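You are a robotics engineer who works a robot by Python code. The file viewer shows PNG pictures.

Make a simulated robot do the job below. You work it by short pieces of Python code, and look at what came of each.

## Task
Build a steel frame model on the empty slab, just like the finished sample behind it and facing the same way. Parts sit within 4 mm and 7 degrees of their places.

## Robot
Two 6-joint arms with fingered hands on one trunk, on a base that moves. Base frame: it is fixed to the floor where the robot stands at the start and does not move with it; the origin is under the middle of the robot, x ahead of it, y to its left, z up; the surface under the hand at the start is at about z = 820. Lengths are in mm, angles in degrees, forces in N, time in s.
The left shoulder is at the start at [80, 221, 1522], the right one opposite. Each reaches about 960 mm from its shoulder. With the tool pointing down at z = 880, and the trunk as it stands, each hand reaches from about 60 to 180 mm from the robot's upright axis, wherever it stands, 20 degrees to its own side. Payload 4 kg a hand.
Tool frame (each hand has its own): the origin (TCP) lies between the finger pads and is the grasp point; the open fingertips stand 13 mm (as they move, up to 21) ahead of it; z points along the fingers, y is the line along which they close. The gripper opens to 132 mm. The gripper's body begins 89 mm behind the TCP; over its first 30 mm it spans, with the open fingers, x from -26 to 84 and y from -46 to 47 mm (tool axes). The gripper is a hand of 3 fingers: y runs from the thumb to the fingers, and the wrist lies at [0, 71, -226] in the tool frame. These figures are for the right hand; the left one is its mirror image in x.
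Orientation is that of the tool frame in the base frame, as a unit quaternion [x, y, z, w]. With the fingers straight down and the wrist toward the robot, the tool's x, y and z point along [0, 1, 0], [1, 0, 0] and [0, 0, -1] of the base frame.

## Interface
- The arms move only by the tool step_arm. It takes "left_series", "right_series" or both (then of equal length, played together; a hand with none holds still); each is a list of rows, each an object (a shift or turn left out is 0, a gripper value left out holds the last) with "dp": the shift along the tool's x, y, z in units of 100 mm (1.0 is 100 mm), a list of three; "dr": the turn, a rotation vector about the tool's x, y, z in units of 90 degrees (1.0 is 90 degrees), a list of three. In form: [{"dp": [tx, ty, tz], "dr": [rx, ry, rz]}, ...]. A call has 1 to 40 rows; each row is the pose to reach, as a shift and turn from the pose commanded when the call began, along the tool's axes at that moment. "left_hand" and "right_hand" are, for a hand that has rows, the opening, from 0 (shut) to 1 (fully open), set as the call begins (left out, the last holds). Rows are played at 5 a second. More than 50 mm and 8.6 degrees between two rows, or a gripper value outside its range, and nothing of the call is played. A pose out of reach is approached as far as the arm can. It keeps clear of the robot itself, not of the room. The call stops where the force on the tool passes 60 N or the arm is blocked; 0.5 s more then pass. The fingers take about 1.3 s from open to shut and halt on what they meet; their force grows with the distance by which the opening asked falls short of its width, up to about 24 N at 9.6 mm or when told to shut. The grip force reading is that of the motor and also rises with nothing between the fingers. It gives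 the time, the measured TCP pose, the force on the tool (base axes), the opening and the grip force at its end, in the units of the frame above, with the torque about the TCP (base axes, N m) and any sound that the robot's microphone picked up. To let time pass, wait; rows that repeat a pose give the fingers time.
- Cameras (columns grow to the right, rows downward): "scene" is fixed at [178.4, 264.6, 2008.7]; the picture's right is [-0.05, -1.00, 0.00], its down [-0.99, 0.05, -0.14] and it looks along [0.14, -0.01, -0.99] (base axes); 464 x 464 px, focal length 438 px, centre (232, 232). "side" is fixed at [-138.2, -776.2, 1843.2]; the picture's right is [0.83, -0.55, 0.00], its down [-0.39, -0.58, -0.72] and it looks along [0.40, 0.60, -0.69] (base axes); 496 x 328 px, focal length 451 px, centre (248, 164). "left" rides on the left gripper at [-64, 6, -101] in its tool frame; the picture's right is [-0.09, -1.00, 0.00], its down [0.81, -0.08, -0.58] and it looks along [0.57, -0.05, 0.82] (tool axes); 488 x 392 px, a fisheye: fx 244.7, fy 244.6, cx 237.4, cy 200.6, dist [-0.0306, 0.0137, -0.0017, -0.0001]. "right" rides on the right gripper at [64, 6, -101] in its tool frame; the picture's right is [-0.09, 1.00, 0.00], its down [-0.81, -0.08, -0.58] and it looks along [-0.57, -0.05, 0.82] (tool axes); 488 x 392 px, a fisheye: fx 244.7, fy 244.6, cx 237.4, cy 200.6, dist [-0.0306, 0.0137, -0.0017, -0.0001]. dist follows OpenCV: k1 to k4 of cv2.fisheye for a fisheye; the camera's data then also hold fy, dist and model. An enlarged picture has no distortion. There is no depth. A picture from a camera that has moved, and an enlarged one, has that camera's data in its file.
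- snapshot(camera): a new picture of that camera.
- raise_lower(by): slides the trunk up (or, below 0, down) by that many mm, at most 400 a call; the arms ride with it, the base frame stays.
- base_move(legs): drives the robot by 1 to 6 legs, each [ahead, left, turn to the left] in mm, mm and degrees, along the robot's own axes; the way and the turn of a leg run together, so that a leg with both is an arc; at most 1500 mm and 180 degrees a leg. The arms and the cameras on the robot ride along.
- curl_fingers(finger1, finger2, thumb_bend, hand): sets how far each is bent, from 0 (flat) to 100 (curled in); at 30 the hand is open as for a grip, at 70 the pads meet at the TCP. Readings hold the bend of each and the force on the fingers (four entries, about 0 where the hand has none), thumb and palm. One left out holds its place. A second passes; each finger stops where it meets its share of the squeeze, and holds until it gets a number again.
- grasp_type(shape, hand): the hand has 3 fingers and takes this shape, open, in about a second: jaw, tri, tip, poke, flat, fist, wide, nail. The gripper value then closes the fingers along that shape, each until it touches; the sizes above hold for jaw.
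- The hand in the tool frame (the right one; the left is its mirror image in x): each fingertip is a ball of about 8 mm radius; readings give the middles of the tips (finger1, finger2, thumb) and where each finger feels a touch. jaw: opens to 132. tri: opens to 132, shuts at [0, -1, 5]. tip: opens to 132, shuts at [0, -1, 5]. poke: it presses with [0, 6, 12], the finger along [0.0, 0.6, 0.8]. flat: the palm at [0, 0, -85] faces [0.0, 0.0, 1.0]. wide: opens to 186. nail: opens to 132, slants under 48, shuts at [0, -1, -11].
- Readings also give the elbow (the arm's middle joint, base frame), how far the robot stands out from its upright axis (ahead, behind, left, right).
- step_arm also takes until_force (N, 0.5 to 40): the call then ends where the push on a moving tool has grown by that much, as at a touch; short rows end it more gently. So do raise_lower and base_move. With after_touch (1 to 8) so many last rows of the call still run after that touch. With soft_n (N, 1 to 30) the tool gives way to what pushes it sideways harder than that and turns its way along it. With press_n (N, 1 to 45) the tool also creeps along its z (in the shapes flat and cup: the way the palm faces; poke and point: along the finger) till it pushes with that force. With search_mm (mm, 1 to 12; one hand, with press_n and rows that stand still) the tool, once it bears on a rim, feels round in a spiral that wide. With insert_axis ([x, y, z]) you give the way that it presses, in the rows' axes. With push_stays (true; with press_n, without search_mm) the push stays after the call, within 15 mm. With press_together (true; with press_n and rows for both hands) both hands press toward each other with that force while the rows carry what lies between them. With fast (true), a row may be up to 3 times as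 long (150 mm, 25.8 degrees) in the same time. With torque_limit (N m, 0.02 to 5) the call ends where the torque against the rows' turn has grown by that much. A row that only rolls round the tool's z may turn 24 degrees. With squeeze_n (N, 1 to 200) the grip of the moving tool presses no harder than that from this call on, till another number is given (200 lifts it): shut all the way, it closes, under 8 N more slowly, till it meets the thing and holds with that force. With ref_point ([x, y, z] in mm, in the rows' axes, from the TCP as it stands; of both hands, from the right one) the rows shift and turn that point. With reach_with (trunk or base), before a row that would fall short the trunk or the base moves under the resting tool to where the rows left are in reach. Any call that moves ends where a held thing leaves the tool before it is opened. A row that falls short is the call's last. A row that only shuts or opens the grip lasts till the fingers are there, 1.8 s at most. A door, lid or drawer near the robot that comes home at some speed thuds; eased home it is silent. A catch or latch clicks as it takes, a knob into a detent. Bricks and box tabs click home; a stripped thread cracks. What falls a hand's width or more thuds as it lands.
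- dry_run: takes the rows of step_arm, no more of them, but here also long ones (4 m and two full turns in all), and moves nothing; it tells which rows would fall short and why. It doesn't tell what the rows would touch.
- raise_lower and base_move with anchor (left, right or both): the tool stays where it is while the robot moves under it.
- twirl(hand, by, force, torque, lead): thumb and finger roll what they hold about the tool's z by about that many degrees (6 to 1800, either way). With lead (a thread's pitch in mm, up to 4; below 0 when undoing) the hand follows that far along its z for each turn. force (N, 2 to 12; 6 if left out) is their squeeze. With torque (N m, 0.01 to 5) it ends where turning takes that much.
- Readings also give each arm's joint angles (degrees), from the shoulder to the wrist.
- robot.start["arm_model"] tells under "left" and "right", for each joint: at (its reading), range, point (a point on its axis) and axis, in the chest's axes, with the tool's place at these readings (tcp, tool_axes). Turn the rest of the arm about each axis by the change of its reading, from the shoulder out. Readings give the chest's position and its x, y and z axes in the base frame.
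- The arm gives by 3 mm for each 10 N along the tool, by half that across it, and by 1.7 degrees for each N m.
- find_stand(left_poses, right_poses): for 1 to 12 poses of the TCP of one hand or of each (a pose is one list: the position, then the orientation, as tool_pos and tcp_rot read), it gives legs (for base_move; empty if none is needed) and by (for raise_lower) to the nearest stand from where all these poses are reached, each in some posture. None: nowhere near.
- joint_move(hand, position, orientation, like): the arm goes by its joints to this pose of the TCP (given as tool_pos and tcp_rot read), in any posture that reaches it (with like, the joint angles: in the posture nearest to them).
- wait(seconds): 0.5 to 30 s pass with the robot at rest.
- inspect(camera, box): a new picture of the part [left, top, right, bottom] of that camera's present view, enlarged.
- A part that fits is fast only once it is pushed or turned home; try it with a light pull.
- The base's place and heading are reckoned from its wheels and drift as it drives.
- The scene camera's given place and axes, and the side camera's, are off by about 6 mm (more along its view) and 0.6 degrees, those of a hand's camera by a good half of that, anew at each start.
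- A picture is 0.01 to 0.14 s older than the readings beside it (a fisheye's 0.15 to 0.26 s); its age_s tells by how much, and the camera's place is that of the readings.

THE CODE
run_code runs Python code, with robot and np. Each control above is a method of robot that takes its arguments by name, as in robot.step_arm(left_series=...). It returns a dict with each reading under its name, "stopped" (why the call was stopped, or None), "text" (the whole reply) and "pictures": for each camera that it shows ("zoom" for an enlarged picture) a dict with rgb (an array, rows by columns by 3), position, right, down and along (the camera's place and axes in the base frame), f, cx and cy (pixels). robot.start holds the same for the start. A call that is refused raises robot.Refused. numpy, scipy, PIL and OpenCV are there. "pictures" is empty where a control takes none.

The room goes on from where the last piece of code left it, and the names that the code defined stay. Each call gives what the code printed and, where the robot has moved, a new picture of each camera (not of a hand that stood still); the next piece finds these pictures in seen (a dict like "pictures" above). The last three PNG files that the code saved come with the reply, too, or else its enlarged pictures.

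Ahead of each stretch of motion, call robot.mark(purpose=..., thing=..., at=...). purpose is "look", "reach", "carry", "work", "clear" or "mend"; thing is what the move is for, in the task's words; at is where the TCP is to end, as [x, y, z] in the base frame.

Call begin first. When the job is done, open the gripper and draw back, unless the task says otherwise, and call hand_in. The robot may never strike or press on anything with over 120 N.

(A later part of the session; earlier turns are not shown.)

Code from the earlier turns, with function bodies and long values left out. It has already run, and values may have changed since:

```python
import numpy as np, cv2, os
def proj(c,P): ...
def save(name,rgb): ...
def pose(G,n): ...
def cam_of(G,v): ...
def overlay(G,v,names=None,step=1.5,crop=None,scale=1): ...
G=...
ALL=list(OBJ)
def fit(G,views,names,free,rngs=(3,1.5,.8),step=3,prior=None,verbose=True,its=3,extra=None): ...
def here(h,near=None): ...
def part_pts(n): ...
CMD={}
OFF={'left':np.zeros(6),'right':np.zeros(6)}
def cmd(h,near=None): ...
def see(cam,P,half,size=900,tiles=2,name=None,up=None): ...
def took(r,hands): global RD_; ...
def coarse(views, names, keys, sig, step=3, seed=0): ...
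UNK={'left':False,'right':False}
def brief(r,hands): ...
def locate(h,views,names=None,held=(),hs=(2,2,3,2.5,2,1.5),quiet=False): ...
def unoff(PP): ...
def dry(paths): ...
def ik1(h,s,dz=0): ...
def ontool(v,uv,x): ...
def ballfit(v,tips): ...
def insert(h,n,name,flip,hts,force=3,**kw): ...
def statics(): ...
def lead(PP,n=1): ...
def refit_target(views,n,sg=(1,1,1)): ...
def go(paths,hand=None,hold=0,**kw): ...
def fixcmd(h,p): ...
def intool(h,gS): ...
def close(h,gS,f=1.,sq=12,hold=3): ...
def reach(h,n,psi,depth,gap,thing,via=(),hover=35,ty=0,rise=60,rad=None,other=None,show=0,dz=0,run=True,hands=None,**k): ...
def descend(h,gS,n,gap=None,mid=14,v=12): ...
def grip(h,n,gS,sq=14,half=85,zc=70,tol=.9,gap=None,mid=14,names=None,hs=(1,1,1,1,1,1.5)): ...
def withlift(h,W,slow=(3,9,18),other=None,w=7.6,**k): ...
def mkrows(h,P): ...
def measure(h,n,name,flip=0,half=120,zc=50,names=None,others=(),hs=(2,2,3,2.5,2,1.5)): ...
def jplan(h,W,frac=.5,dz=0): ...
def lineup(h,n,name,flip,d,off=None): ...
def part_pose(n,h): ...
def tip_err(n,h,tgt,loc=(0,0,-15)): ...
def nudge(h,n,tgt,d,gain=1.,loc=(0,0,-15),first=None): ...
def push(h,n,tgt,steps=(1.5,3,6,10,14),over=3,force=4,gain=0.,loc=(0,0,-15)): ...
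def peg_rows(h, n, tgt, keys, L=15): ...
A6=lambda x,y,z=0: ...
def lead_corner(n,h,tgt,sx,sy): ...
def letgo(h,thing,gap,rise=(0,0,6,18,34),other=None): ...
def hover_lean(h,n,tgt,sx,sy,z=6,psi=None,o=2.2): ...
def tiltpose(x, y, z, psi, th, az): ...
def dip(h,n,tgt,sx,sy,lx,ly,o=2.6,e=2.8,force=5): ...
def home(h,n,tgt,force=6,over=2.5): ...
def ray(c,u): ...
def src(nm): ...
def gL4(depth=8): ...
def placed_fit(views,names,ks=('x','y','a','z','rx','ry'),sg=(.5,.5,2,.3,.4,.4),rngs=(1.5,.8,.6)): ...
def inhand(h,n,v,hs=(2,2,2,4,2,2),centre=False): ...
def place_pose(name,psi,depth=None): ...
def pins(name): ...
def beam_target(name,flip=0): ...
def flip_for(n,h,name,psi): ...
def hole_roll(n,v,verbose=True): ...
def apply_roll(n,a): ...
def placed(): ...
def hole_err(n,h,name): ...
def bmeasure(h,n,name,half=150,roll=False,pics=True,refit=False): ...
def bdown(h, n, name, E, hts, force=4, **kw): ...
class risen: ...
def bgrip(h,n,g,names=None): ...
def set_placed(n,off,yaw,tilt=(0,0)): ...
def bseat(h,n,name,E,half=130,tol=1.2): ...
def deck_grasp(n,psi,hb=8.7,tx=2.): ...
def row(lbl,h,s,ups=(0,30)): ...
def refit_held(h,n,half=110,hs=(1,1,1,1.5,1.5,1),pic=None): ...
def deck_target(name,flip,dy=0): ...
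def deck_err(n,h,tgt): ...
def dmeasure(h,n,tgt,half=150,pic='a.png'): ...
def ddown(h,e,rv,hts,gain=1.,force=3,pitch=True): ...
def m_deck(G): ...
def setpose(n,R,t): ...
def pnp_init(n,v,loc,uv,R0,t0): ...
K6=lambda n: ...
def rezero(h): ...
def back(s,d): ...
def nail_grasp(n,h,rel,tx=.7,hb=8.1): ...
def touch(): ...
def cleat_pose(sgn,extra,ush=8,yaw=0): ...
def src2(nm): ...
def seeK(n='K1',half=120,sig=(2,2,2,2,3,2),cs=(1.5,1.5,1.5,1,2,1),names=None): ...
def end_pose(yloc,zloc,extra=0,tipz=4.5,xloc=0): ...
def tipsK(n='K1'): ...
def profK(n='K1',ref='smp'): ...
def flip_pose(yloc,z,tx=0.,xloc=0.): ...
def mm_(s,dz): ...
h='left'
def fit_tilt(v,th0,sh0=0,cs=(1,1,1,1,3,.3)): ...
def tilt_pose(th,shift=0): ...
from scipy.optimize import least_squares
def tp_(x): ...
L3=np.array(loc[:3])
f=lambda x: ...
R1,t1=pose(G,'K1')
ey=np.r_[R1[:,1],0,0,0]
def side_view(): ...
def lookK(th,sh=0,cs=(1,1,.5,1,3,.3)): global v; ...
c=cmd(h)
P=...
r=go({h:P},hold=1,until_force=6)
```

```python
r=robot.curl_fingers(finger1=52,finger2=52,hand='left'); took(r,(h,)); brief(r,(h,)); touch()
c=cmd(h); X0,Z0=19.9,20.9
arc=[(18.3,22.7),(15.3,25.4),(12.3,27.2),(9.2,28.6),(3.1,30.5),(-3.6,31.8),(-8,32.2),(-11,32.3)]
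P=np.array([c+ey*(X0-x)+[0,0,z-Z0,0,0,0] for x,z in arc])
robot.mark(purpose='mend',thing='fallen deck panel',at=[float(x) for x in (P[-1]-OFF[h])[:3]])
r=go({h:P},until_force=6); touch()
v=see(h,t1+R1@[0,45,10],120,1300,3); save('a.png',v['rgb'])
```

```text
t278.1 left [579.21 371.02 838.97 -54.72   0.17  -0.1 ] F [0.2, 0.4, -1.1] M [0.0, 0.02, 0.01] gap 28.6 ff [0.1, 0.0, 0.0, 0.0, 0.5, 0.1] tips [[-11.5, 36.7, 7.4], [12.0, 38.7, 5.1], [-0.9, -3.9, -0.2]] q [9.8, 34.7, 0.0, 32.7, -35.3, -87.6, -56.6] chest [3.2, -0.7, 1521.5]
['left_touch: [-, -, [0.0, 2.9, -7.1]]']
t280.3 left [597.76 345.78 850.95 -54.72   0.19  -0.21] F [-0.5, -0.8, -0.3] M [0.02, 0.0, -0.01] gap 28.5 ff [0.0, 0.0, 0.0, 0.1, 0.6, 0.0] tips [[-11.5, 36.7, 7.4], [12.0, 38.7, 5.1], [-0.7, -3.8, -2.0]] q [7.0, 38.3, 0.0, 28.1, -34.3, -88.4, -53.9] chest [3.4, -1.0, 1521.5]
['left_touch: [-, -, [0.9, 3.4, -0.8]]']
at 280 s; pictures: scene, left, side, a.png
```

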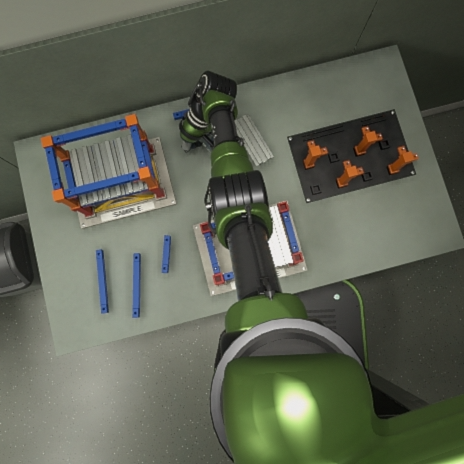

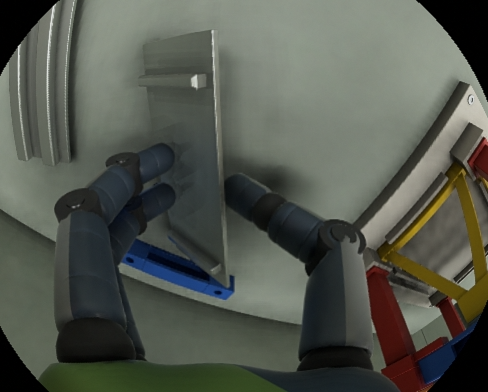

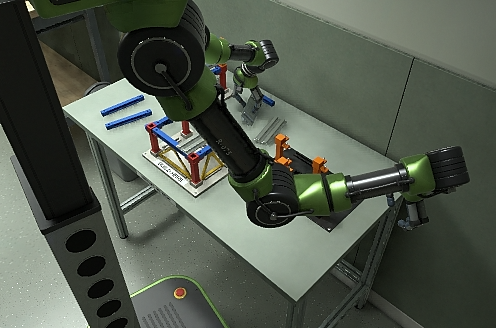

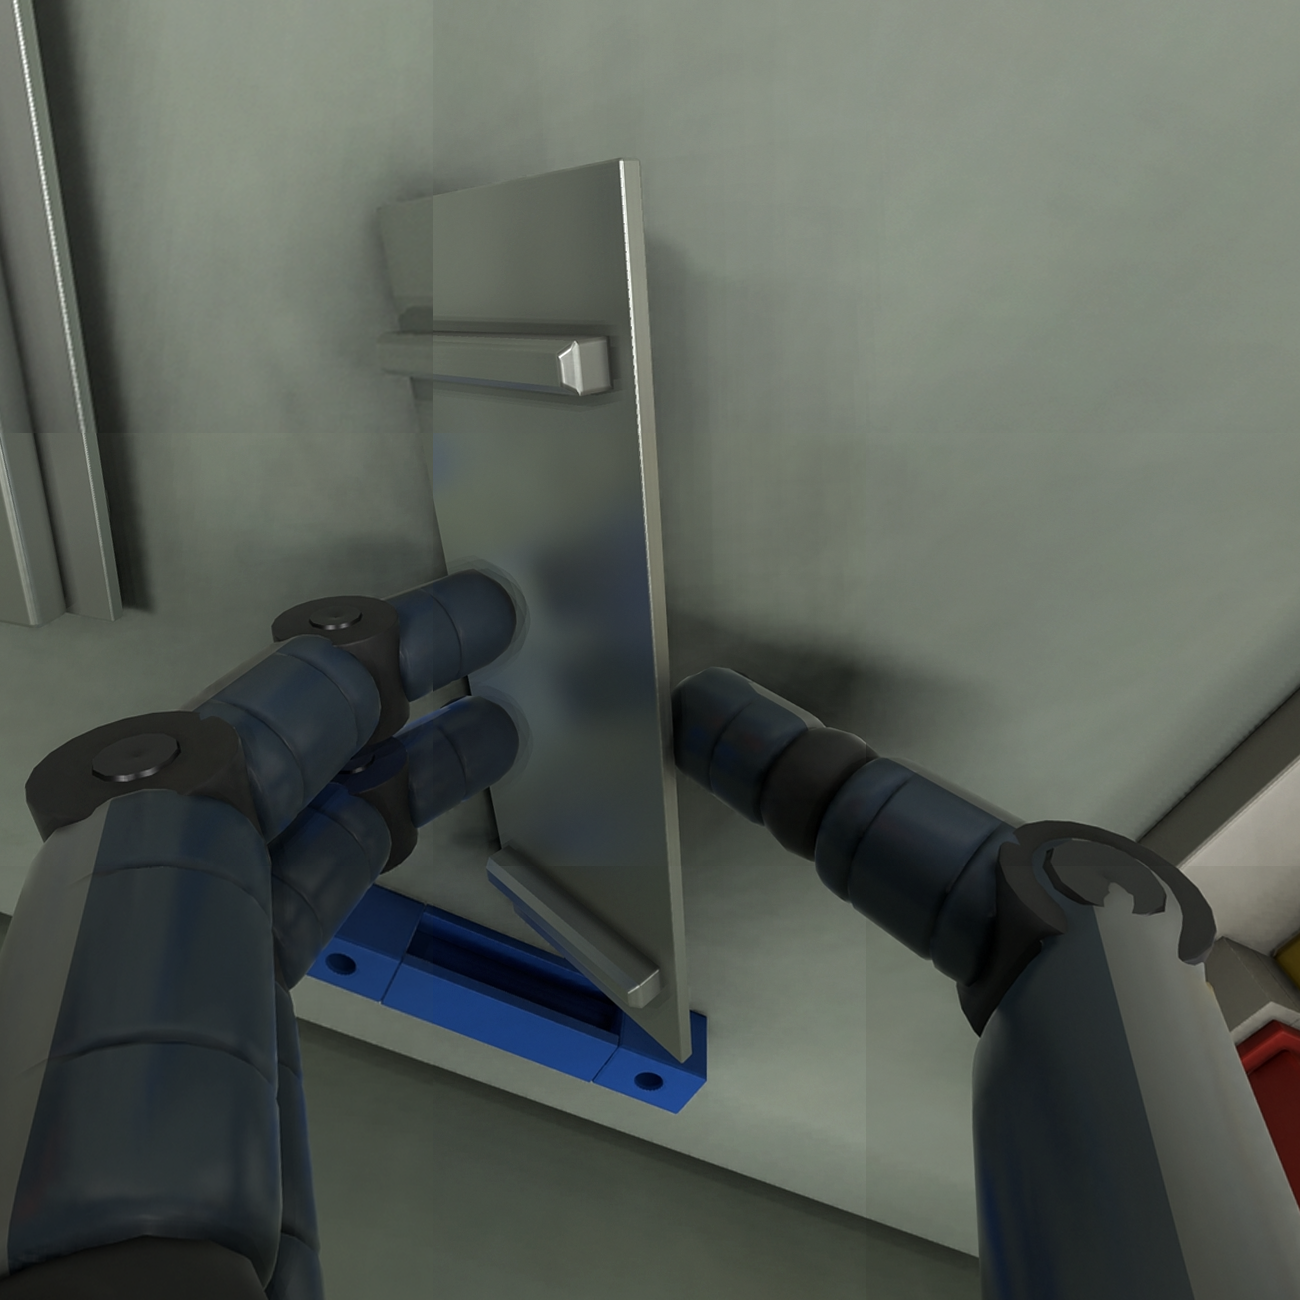

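```python
locate(h,[v],names=['smp','S2','K2']+[x for x in ALL if x[:2]=='s_'])
cam=cam_of(G,v); U3=np.array([(378,207),(619,159),(684,1062)],float)
f=lambda x:(proj(cam,L3@tp_(x)[0].T+tp_(x)[1])-U3).ravel()
sol=least_squares(f,[600,340,38,50]); print(sol.x,sol.fun)
setpose('K1',*tp_(sol.x)); ks=K6('K1'); pr={k:(G[k],s) for k,s in zip(ks,(1,1,.3,1,2,.2))}
fit(G,[v],['K1'],ks,rngs=(.8,.6,.5),step=1.5,prior=pr,verbose=False); print([round(float(G[k]),2) for k in ks])
save('a.png',overlay(G,v,['K1','smp','S2','K2'],step=4)); xf=sol.x.copy(); xf[3]=0; R1,t1=tp_(xf); aK=xf[2]; ey=np.r_[R1[:,1],0,0,0]; side_view(); tipsK()
Pp=part_pts('K1')@pose(G,'K1')[0].T+pose(G,'K1')[1]
for n in('S2','K2'):
    Q=part_pts(n)@pose(G,n)[0].T+pose(G,n)[1]; print(n,np.linalg.norm(Pp[:,None]-Q[None],axis=2).min())
```

```text
fit n 308 median |e| mm 0.084
left true [597.63 346.76 850.52 -54.74   0.1   -0.19] corr [-0.1   0.86 -0.46  0.08  0.03 -0.02] read-true [ 0.27 -0.66  0.48] cmd-true [ 0.82 -2.68  5.68 -0.12 -0.09  0.21]
[605.02 336.21  41.37  42.14] [-2.86  1.22  1.96 -1.65 -0.35  3.72]
[615.96, 323.65, 24.94, 41.31, -137.56, -0.04]
panel [[-13.9, 1.7], [-11.8, -0.6], [-0.1, -0.5], [28.2, 25.4], [29.3, 37.0]] tips [[-3.3, 23.2], [-7.8, 25.4], [35.9, 32.5]]
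[609.42 310.13 843.22] [-13.85   5.5   -2.64]
[629.77 322.07 845.45] [ 9.32  7.3  -7.28]
[594.87 349.47 852.51] [  1.2  -29.65  16.94]
S2 10.78921256717931
K2 45.99137475534863
at 280 s; pictures: a.png
```

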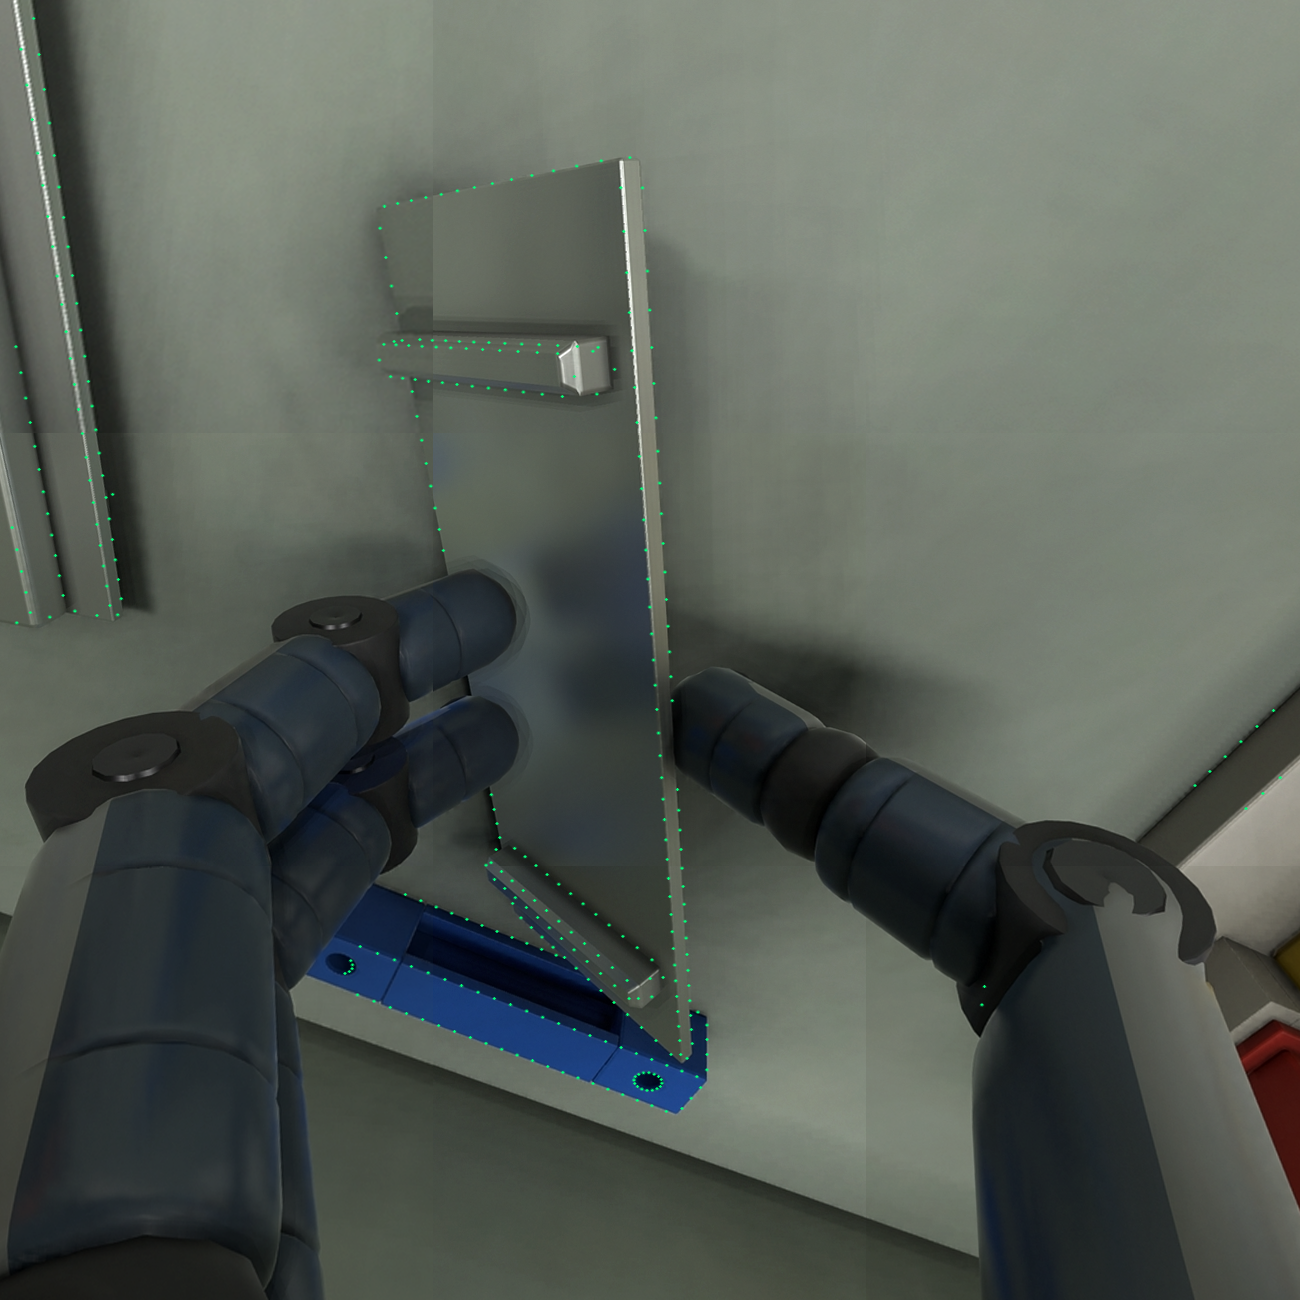

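```python
r=robot.curl_fingers(finger1=72,finger2=72,hand='left'); took(r,(h,)); brief(r,(h,)); touch(); print(r['left_bend'])
def lookP(x0,pts=None):
    global v,R1,t1
    v=see(h,pose(G,'K1')[1],110,1300,3); locate(h,[v],names=['smp','S2','K2']+[x for x in ALL if x[:2]=='s_'])
    setpose('K1',*tp_(x0)); ks=K6('K1'); pr={k:(G[k],s) for k,s in zip(ks,(3,3,.5,3,5,.3))}
    coarse([v],['K1'],ks,(1.5,1.5,.3,1.5,3,.1),step=2); fit(G,[v],['K1'],ks,rngs=(1,.6,.5),step=1.5,prior=pr,verbose=False); print([round(float(G[k]),2) for k in ks])
    save('a.png',overlay(G,v,['K1','smp','S2','K2'],step=4)); side_view(); tipsK()
lookP(sol.x+[-1.5,1.7,-2,2])
```

```text
t281.5 left [597.24 344.82 851.71 -54.68   0.3   -0.15] F [0.6, -0.8, 1.2] M [-0.09, -0.06, -0.04] gap 23.7 ff [1.2, 2.2, 0.0, 0.0, 1.9, 0.1] tips [[-11.7, 30.2, 6.7], [11.4, 28.6, 6.3], [-0.1, -5.4, -0.6]] q [7.0, 38.2, 0.0, 28.3, -34.2, -88.4, -54.0] chest [3.2, -1.2, 1521.5]
['left_touch: [[-12.3, 26.2, 12.4], [8.4, 27.7, 13.2], [0.4, 1.0, -2.5]]']
[55.0, 57.0, 68.0]
fit n 420 median |e| mm 0.095
left true [598.63 345.38 851.12 -54.71   0.17  -0.1 ] corr [ 1.43  0.35 -0.66  0.13  0.03 -0.03] read-true [0.37 0.02 0.18] cmd-true [-0.17 -1.3   5.08 -0.15 -0.15  0.12]
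[615.08, 322.55, 24.77, 40.47, -137.66, -0.16]
panel [[-14.1, 1.6], [-12.0, -0.7], [-0.4, -0.7], [27.9, 25.2], [29.0, 36.8]] tips [[1.5, 24.5], [0.6, 24.9], [35.7, 31.7]]
[606.53 313.94 844.52] [-12.09   0.93  -0.47]
[624.46 328.59 844.88] [11.06  1.09 -1.02]
[595.43 349.73 851.7 ] [  2.71 -29.33  17.44]
at 282 s; pictures: scene, left, side, a.png
```

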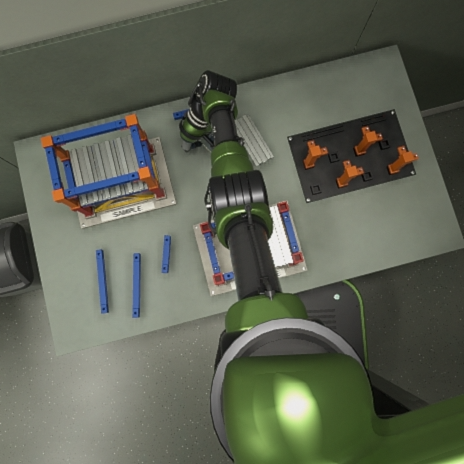

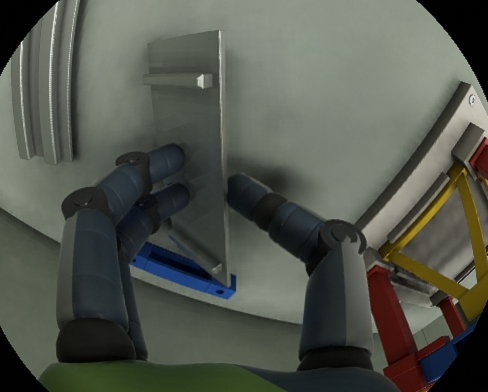

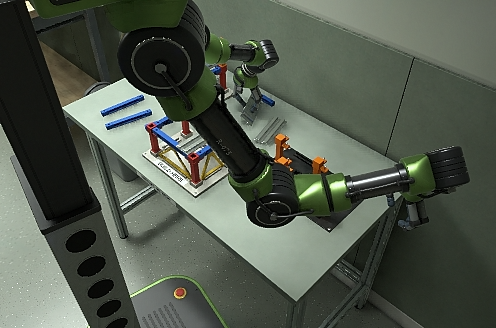

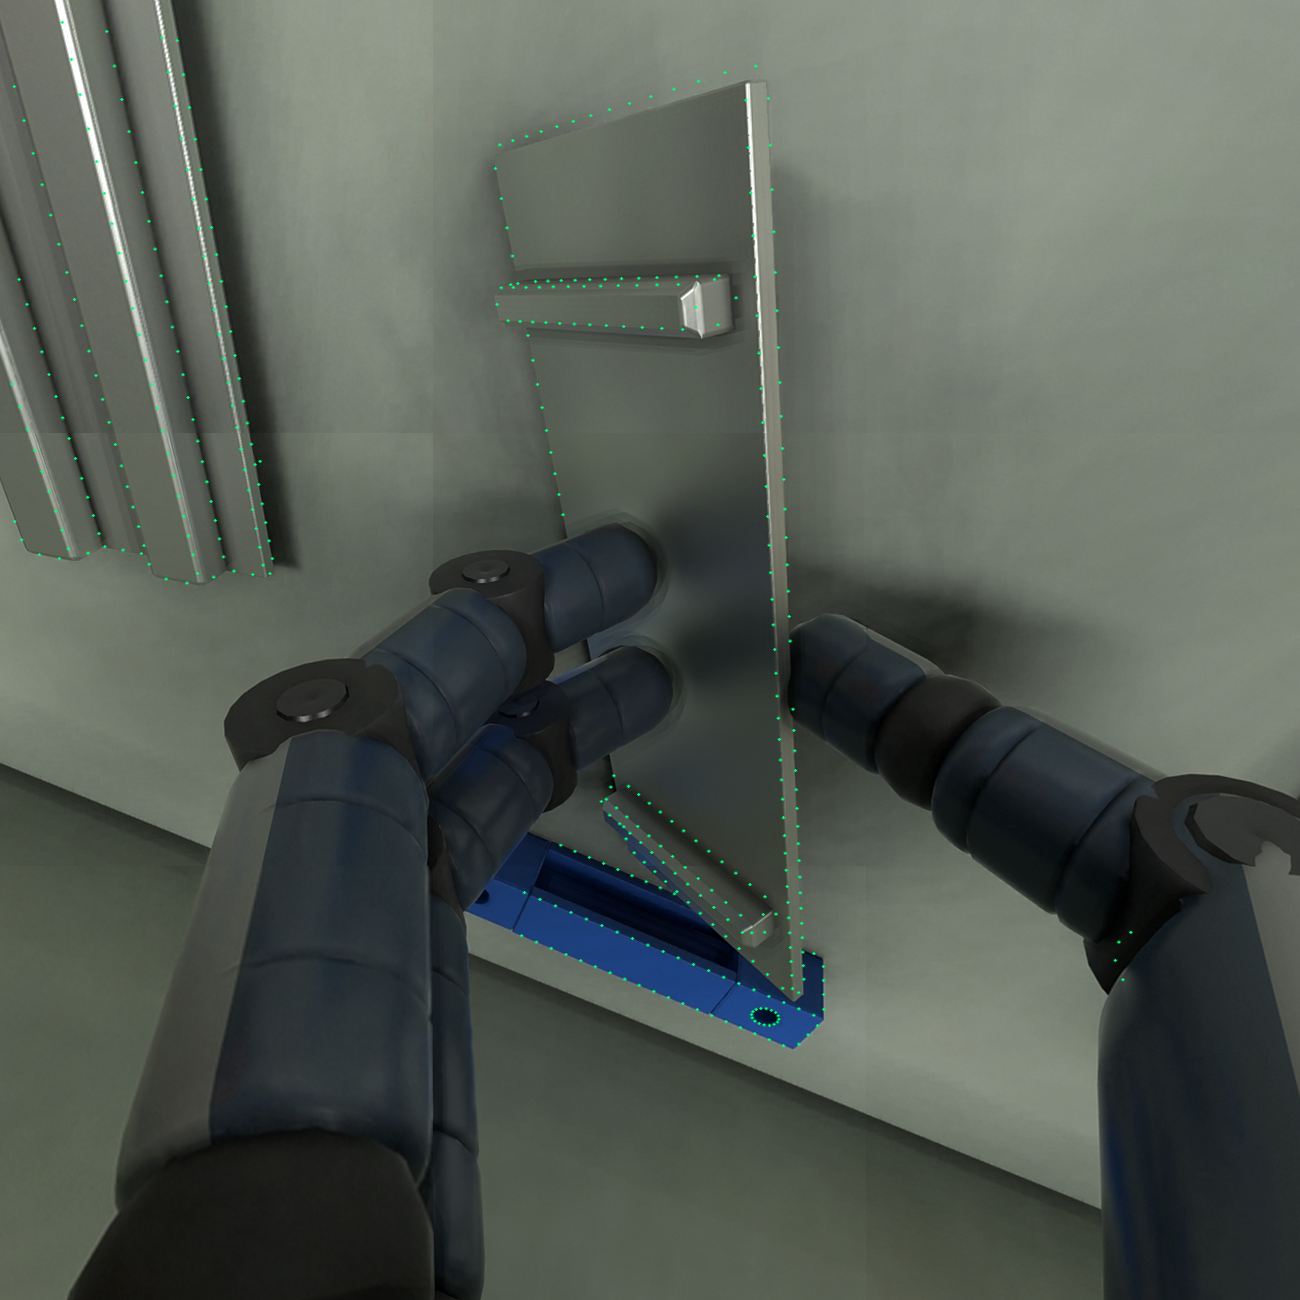

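```python
c=cmd(h); r=go({h:np.array([c]*12)},squeeze_n=20,press_n=1.2); touch(); print(r['left_bend'])
s=here(h); dz=s[2]-851.7; print('risen',dz)
th=np.degrees(np.arcsin(min(1,(31.7+dz+3)/55.6))); print(th)
v=see(h,pose(G,'K1')[1],110,1300,3); save('a.png',v['rgb'])
```

```text
t284.3 left [597.23 343.57 852.08 -54.68   0.32  -0.17] F [0.3, 0.4, 1.3] M [-0.13, -0.02, 0.04] gap 23.2 ff [0.9, 1.8, 0.0, 0.0, 2.1, 0.0] tips [[-11.7, 30.2, 6.7], [11.9, 29.0, 6.4], [-0.1, -5.4, -0.6]] q [7.0, 37.9, 0.0, 29.2, -34.2, -88.8, -54.2] chest [3.2, -1.0, 1521.5]
['left_touch: [[-12.3, 26.2, 13.0], [8.9, 25.5, 13.3], [1.0, 0.8, -1.1]]']
[56.0, 57.0, 68.0]
risen 0.3771785043800264
39.11540993430319
at 284 s; pictures: scene, side, a.png
```

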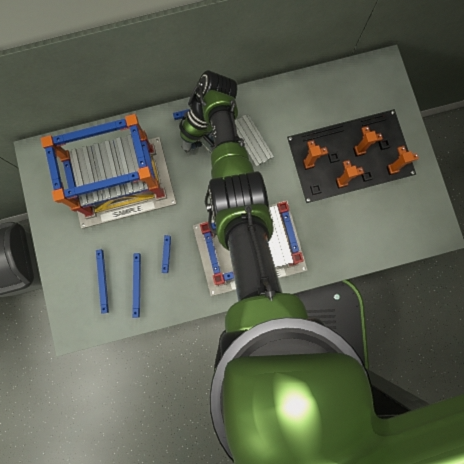

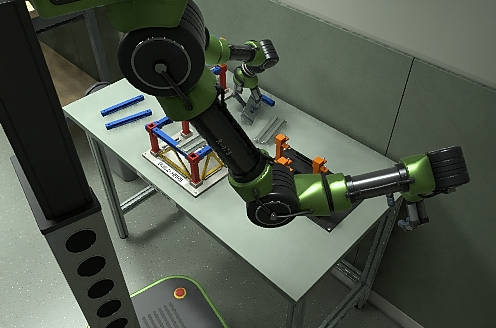

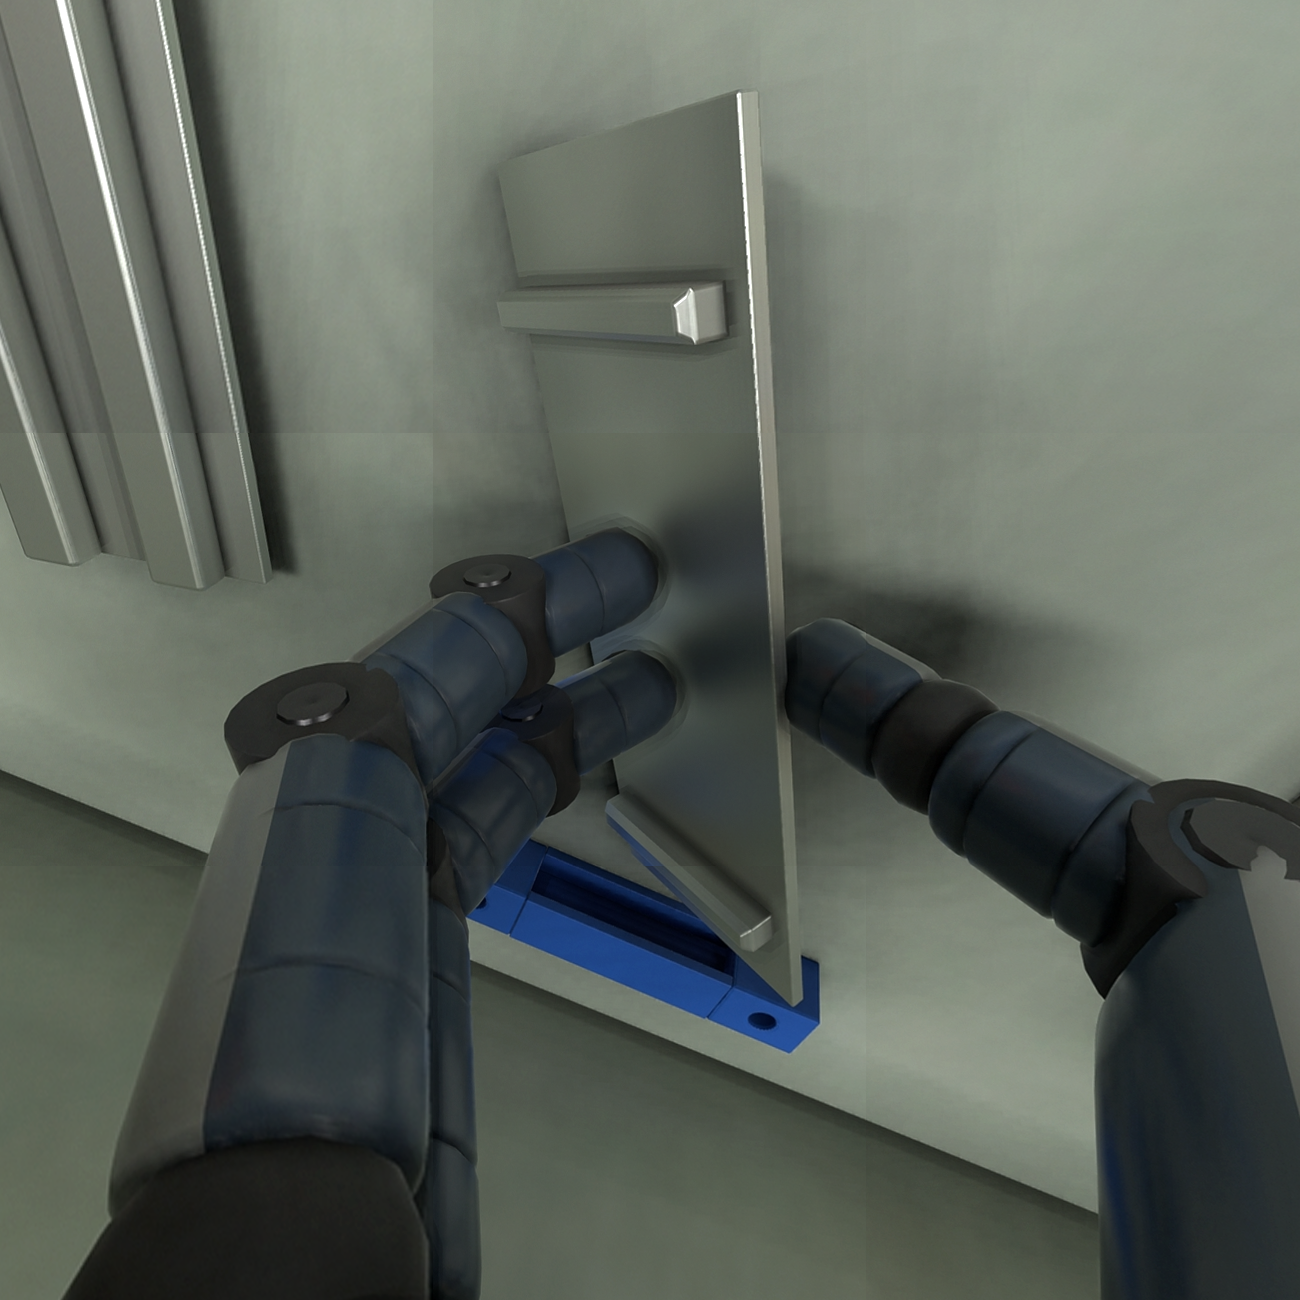

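```python
r=robot.curl_fingers(finger1=73,finger2=73,hand='left'); took(r,(h,)); brief(r,(h,)); touch(); print(r['left_bend'],r['left_grip_force'],r.get('left_mean force'))
lookP(sol.x+[-1.5,0,-1,2])
```

```text
t285.1 left [598.88 342.61 854.57 -54.78   0.66  -0.15] F [-0.3, -1.6, 5.4] M [-0.22, -0.13, -0.02] gap 20.7 ff [2.9, 5.1, 0.1, 0.1, 4.0, 0.0] tips [[-11.8, 26.8, 8.7], [12.4, 25.2, 7.9], [-0.5, -5.9, -0.7]] q [7.0, 37.8, 0.0, 29.5, -34.0, -88.9, -54.5] chest [3.0, -0.1, 1520.9]
['left_touch: [[-13.0, 23.6, 14.2], [8.3, 23.9, 14.6], [-0.6, -1.5, -1.5]]']
[58.0, 59.0, 68.0] 6.1 [0.78, -1.44, 3.47]
fit n 391 median |e| mm 0.091
left true [599.73 344.19 853.15 -54.74   0.48  -0.12] corr [ 1.02  1.26 -1.47  0.16  0.08  0.04] read-true [-0.53 -0.19 -0.75] cmd-true [-1.28 -0.11  5.08 -0.12 -0.46  0.14]
[614.63, 323.56, 24.59, 40.34, -135.18, -0.07]
panel [[-12.1, 0.7], [-9.9, -1.5], [1.7, -0.9], [29.0, 26.1], [29.6, 37.7]] tips [[3.2, 24.7], [2.2, 25.4], [34.6, 33.8]]
[605.6  315.43 844.7 ] [-12.16   0.21  -0.29]
[624.43 330.71 845.43] [12.09  0.09 -1.18]
[595.92 348.73 853.8 ] [  2.03 -28.64  15.57]
at 285 s; pictures: scene, side, a.png
```

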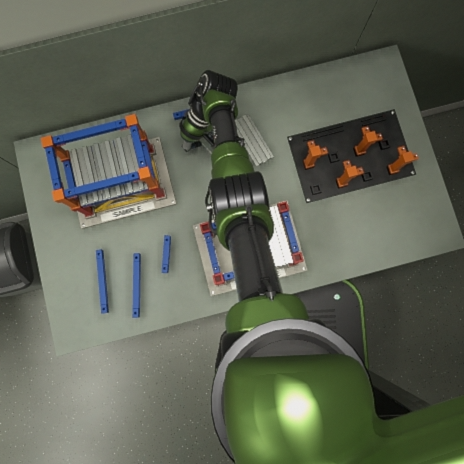

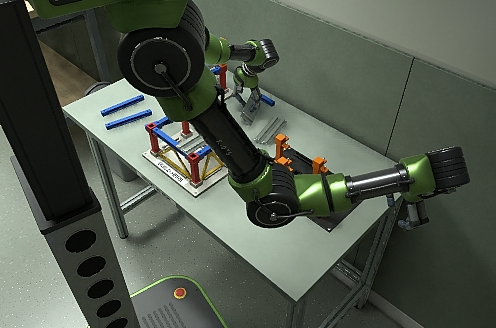

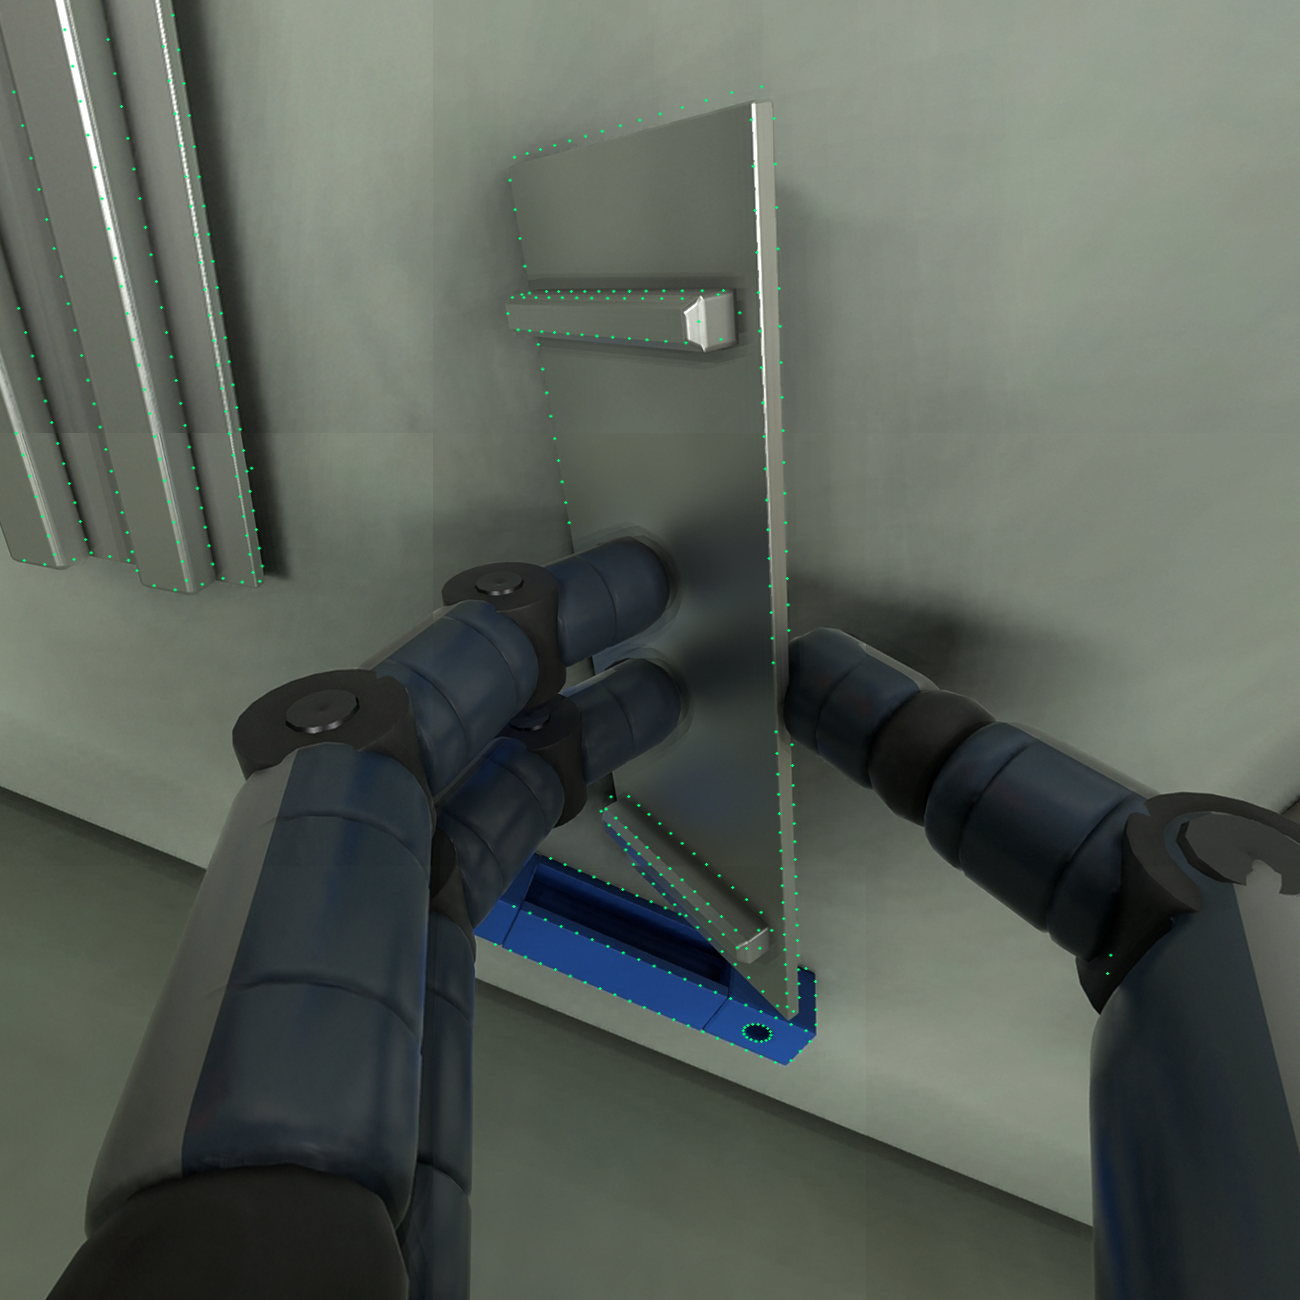

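```python
c=cmd(h); z0=here(h)[2]; r=go({h:np.array([c]*12)},press_n=1.2); touch(); print(r['left_bend'],r['left_grip_force'],r.get('left_mean force'))
dz=here(h)[2]-z0; th=np.degrees(np.arcsin(min(1,(33.8+dz)/55.6)))+8.3; print('risen',dz,th)
sh=55.6*(np.cos(np.radians(45-8.3))-np.cos(np.radians(th-8.3))); xk=sol.x+[-2,1,-1,0]; xk[3]=th; xk[:2]-=R1[:2,1]*sh
lookP(xk)
```

```text
t287.7 left [597.13 346.34 854.1  -54.62   0.31  -0.06] F [-0.1, 0.0, 1.4] M [-0.06, -0.09, 0.0] gap 20.6 ff [1.5, 2.9, 0.0, 0.0, 4.4, 0.0] tips [[-11.8, 26.8, 8.7], [12.4, 25.2, 7.9], [-0.5, -5.9, -0.7]] q [7.0, 37.5, 0.0, 30.2, -34.2, -89.4, -54.7] chest [3.5, -0.9, 1520.9]
['left_touch: [[-12.4, 21.8, 12.1], [9.9, 21.6, 13.8], [0.3, -1.5, -0.9]]']
[58.0, 59.0, 68.0] 4.2 [0.29, -0.69, 1.95]
risen -0.4711470905258466 45.129786841002755
fit n 433 median |e| mm 0.096
left true [598.67 344.93 853.95 -54.7    0.21  -0.06] corr [ 1.58 -1.48 -0.17  0.08  0.05 -0.08] read-true [-0.67  0.37  0.15] cmd-true [-0.22 -0.85  5.08 -0.16 -0.19  0.08]
[613.45, 324.43, 25.09, 40.26, -133.94, -0.1]
panel [[-10.1, 0.9], [-7.9, -1.3], [3.7, -0.5], [30.3, 27.2], [30.7, 38.8]] tips [[4.5, 25.4], [3.5, 26.1], [35.9, 34.6]]
[604.54 316.21 845.36] [-12.11   0.19  -0.53]
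[623.37 331.51 846.13] [12.14  0.01 -1.39]
[594.86 349.46 854.63] [  2.   -28.42  15.84]
at 288 s; pictures: scene, side, a.png
```

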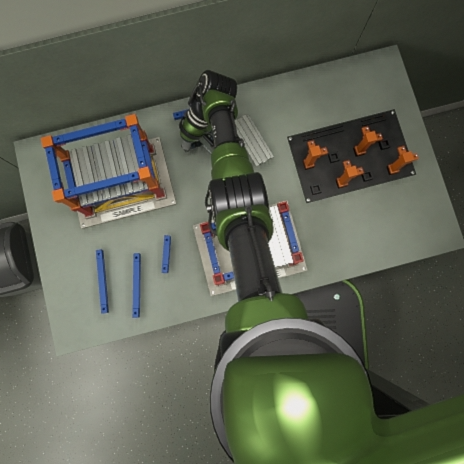

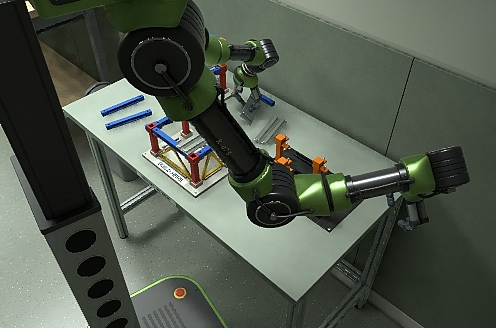

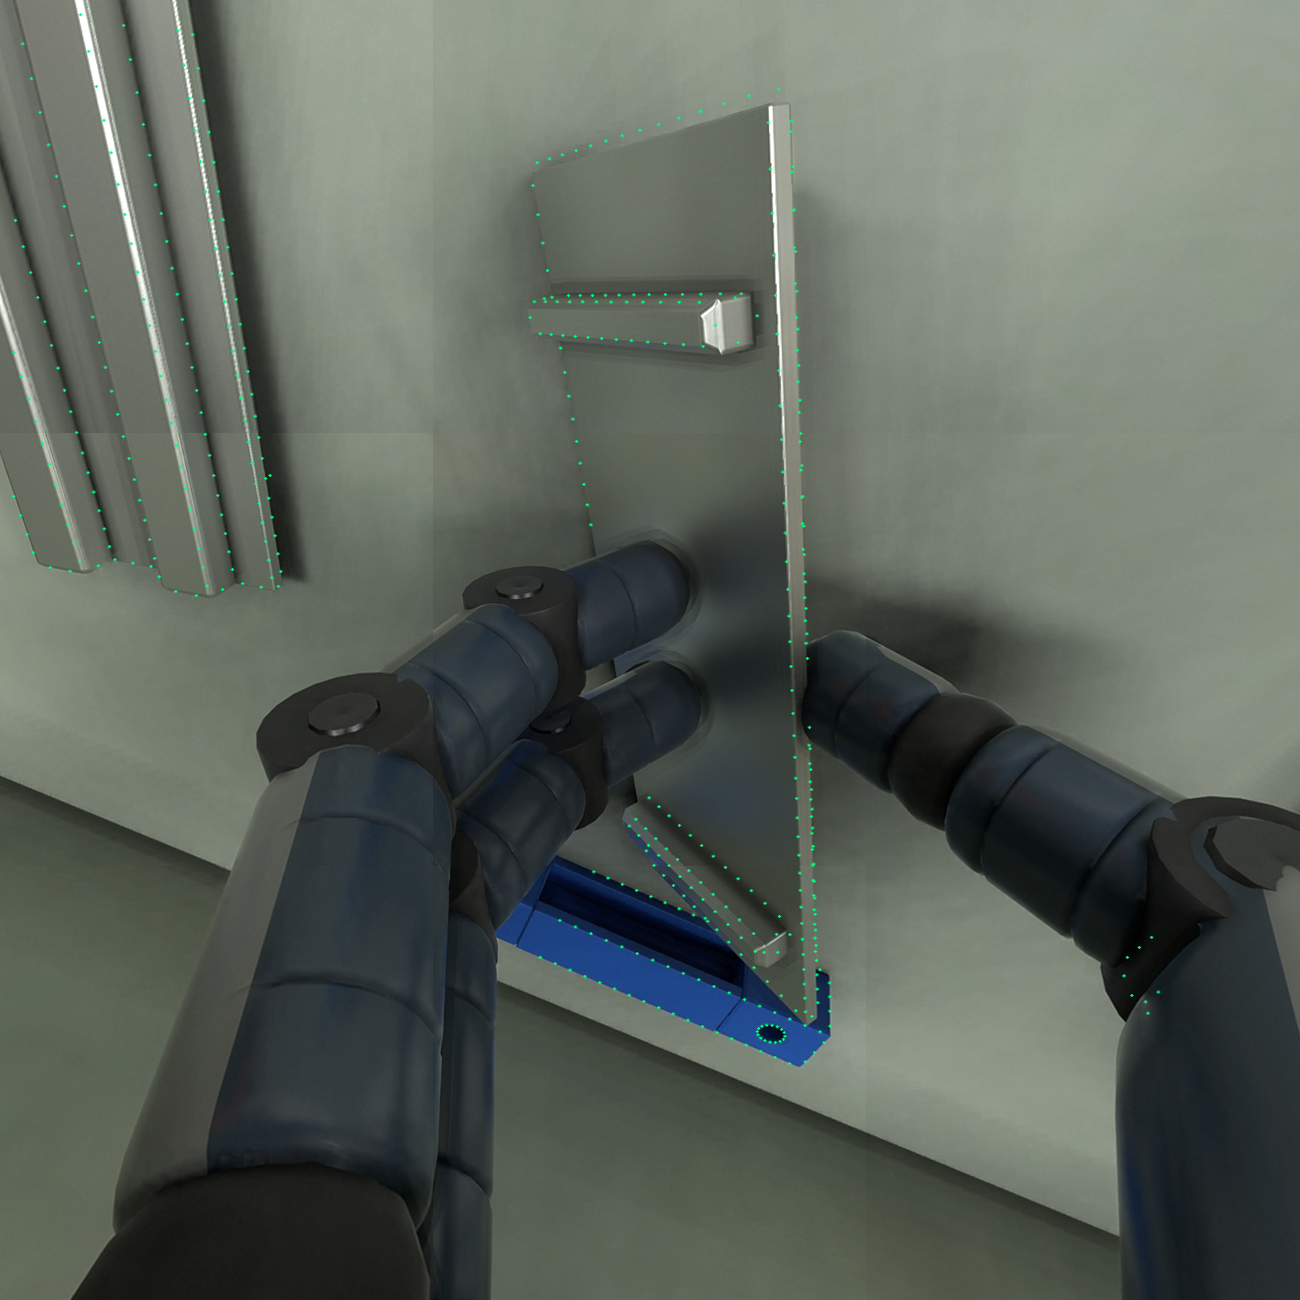

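```python
for (x,y,psi) in ((598,345,305),(570,345,297),(550,340,292),(540,335,285),(530,335,282)):
    print(x,y,psi,[mm_([x,y,876,psi,tx,0],0) for tx in (0,-10,-15,-20,-25,-30)])
print(CMD[h][0],UNK)
```

```text
598 345 305 [np.float64(20.5), -99, -99, -99, -99, -99]
570 345 297 [np.float64(20.0), np.float64(17.7), np.float64(17.2), np.float64(18.4), -99, -99]
550 340 292 [np.float64(20.4), np.float64(17.6), np.float64(16.4), np.float64(15.3), np.float64(14.7), -99]
540 335 285 [np.float64(23.1), np.float64(20.4), np.float64(19.0), np.float64(17.6), np.float64(16.2), np.float64(15.0)]
530 335 282 [np.float64(24.3), np.float64(21.7), np.float64(20.3), np.float64(18.8), np.float64(17.2), np.float64(15.7)]
[598.45 344.08 859.03] {'left': False, 'right': False}
at 288 s; pictures: none, as the robot has not moved
```

```python
c=cmd(h); z0=here(h)[2]; r=go({h:np.array([c]*10)},hand={h:0.},squeeze_n=14,press_n=1.5); touch(); print(r['left_bend'],r['left_grip_force'],r.get('left_mean force'))
print('risen',here(h)[2]-z0)
v=see(h,pose(G,'K1')[1],110,1300,3); save('a.png',v['rgb'])
```

```text
t290.2 left [599.08 345.94 859.21 -54.63   0.54  -0.13] F [1.0, -0.3, 2.6] M [-0.13, -0.09, 0.03] gap 14.5 ff [3.9, 6.1, 0.0, 0.0, 10.1, 0.0] tips [[-12.0, 15.9, 3.7], [12.0, 15.2, 3.7], [0.5, -9.2, 2.1]] q [7.0, 36.2, 0.0, 33.6, -34.1, -91.0, -55.8] chest [3.5, -1.0, 1520.9]
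['left_touch: [[-14.6, 12.5, 11.6], [6.9, 13.9, 13.3], [0.8, -4.2, 0.3]]']
[66.0, 66.0, 68.0] 13.6 [1.11, -0.98, 4.08]
risen 5.1077652506619415
at 290 s; pictures: scene, left, side, a.png
```

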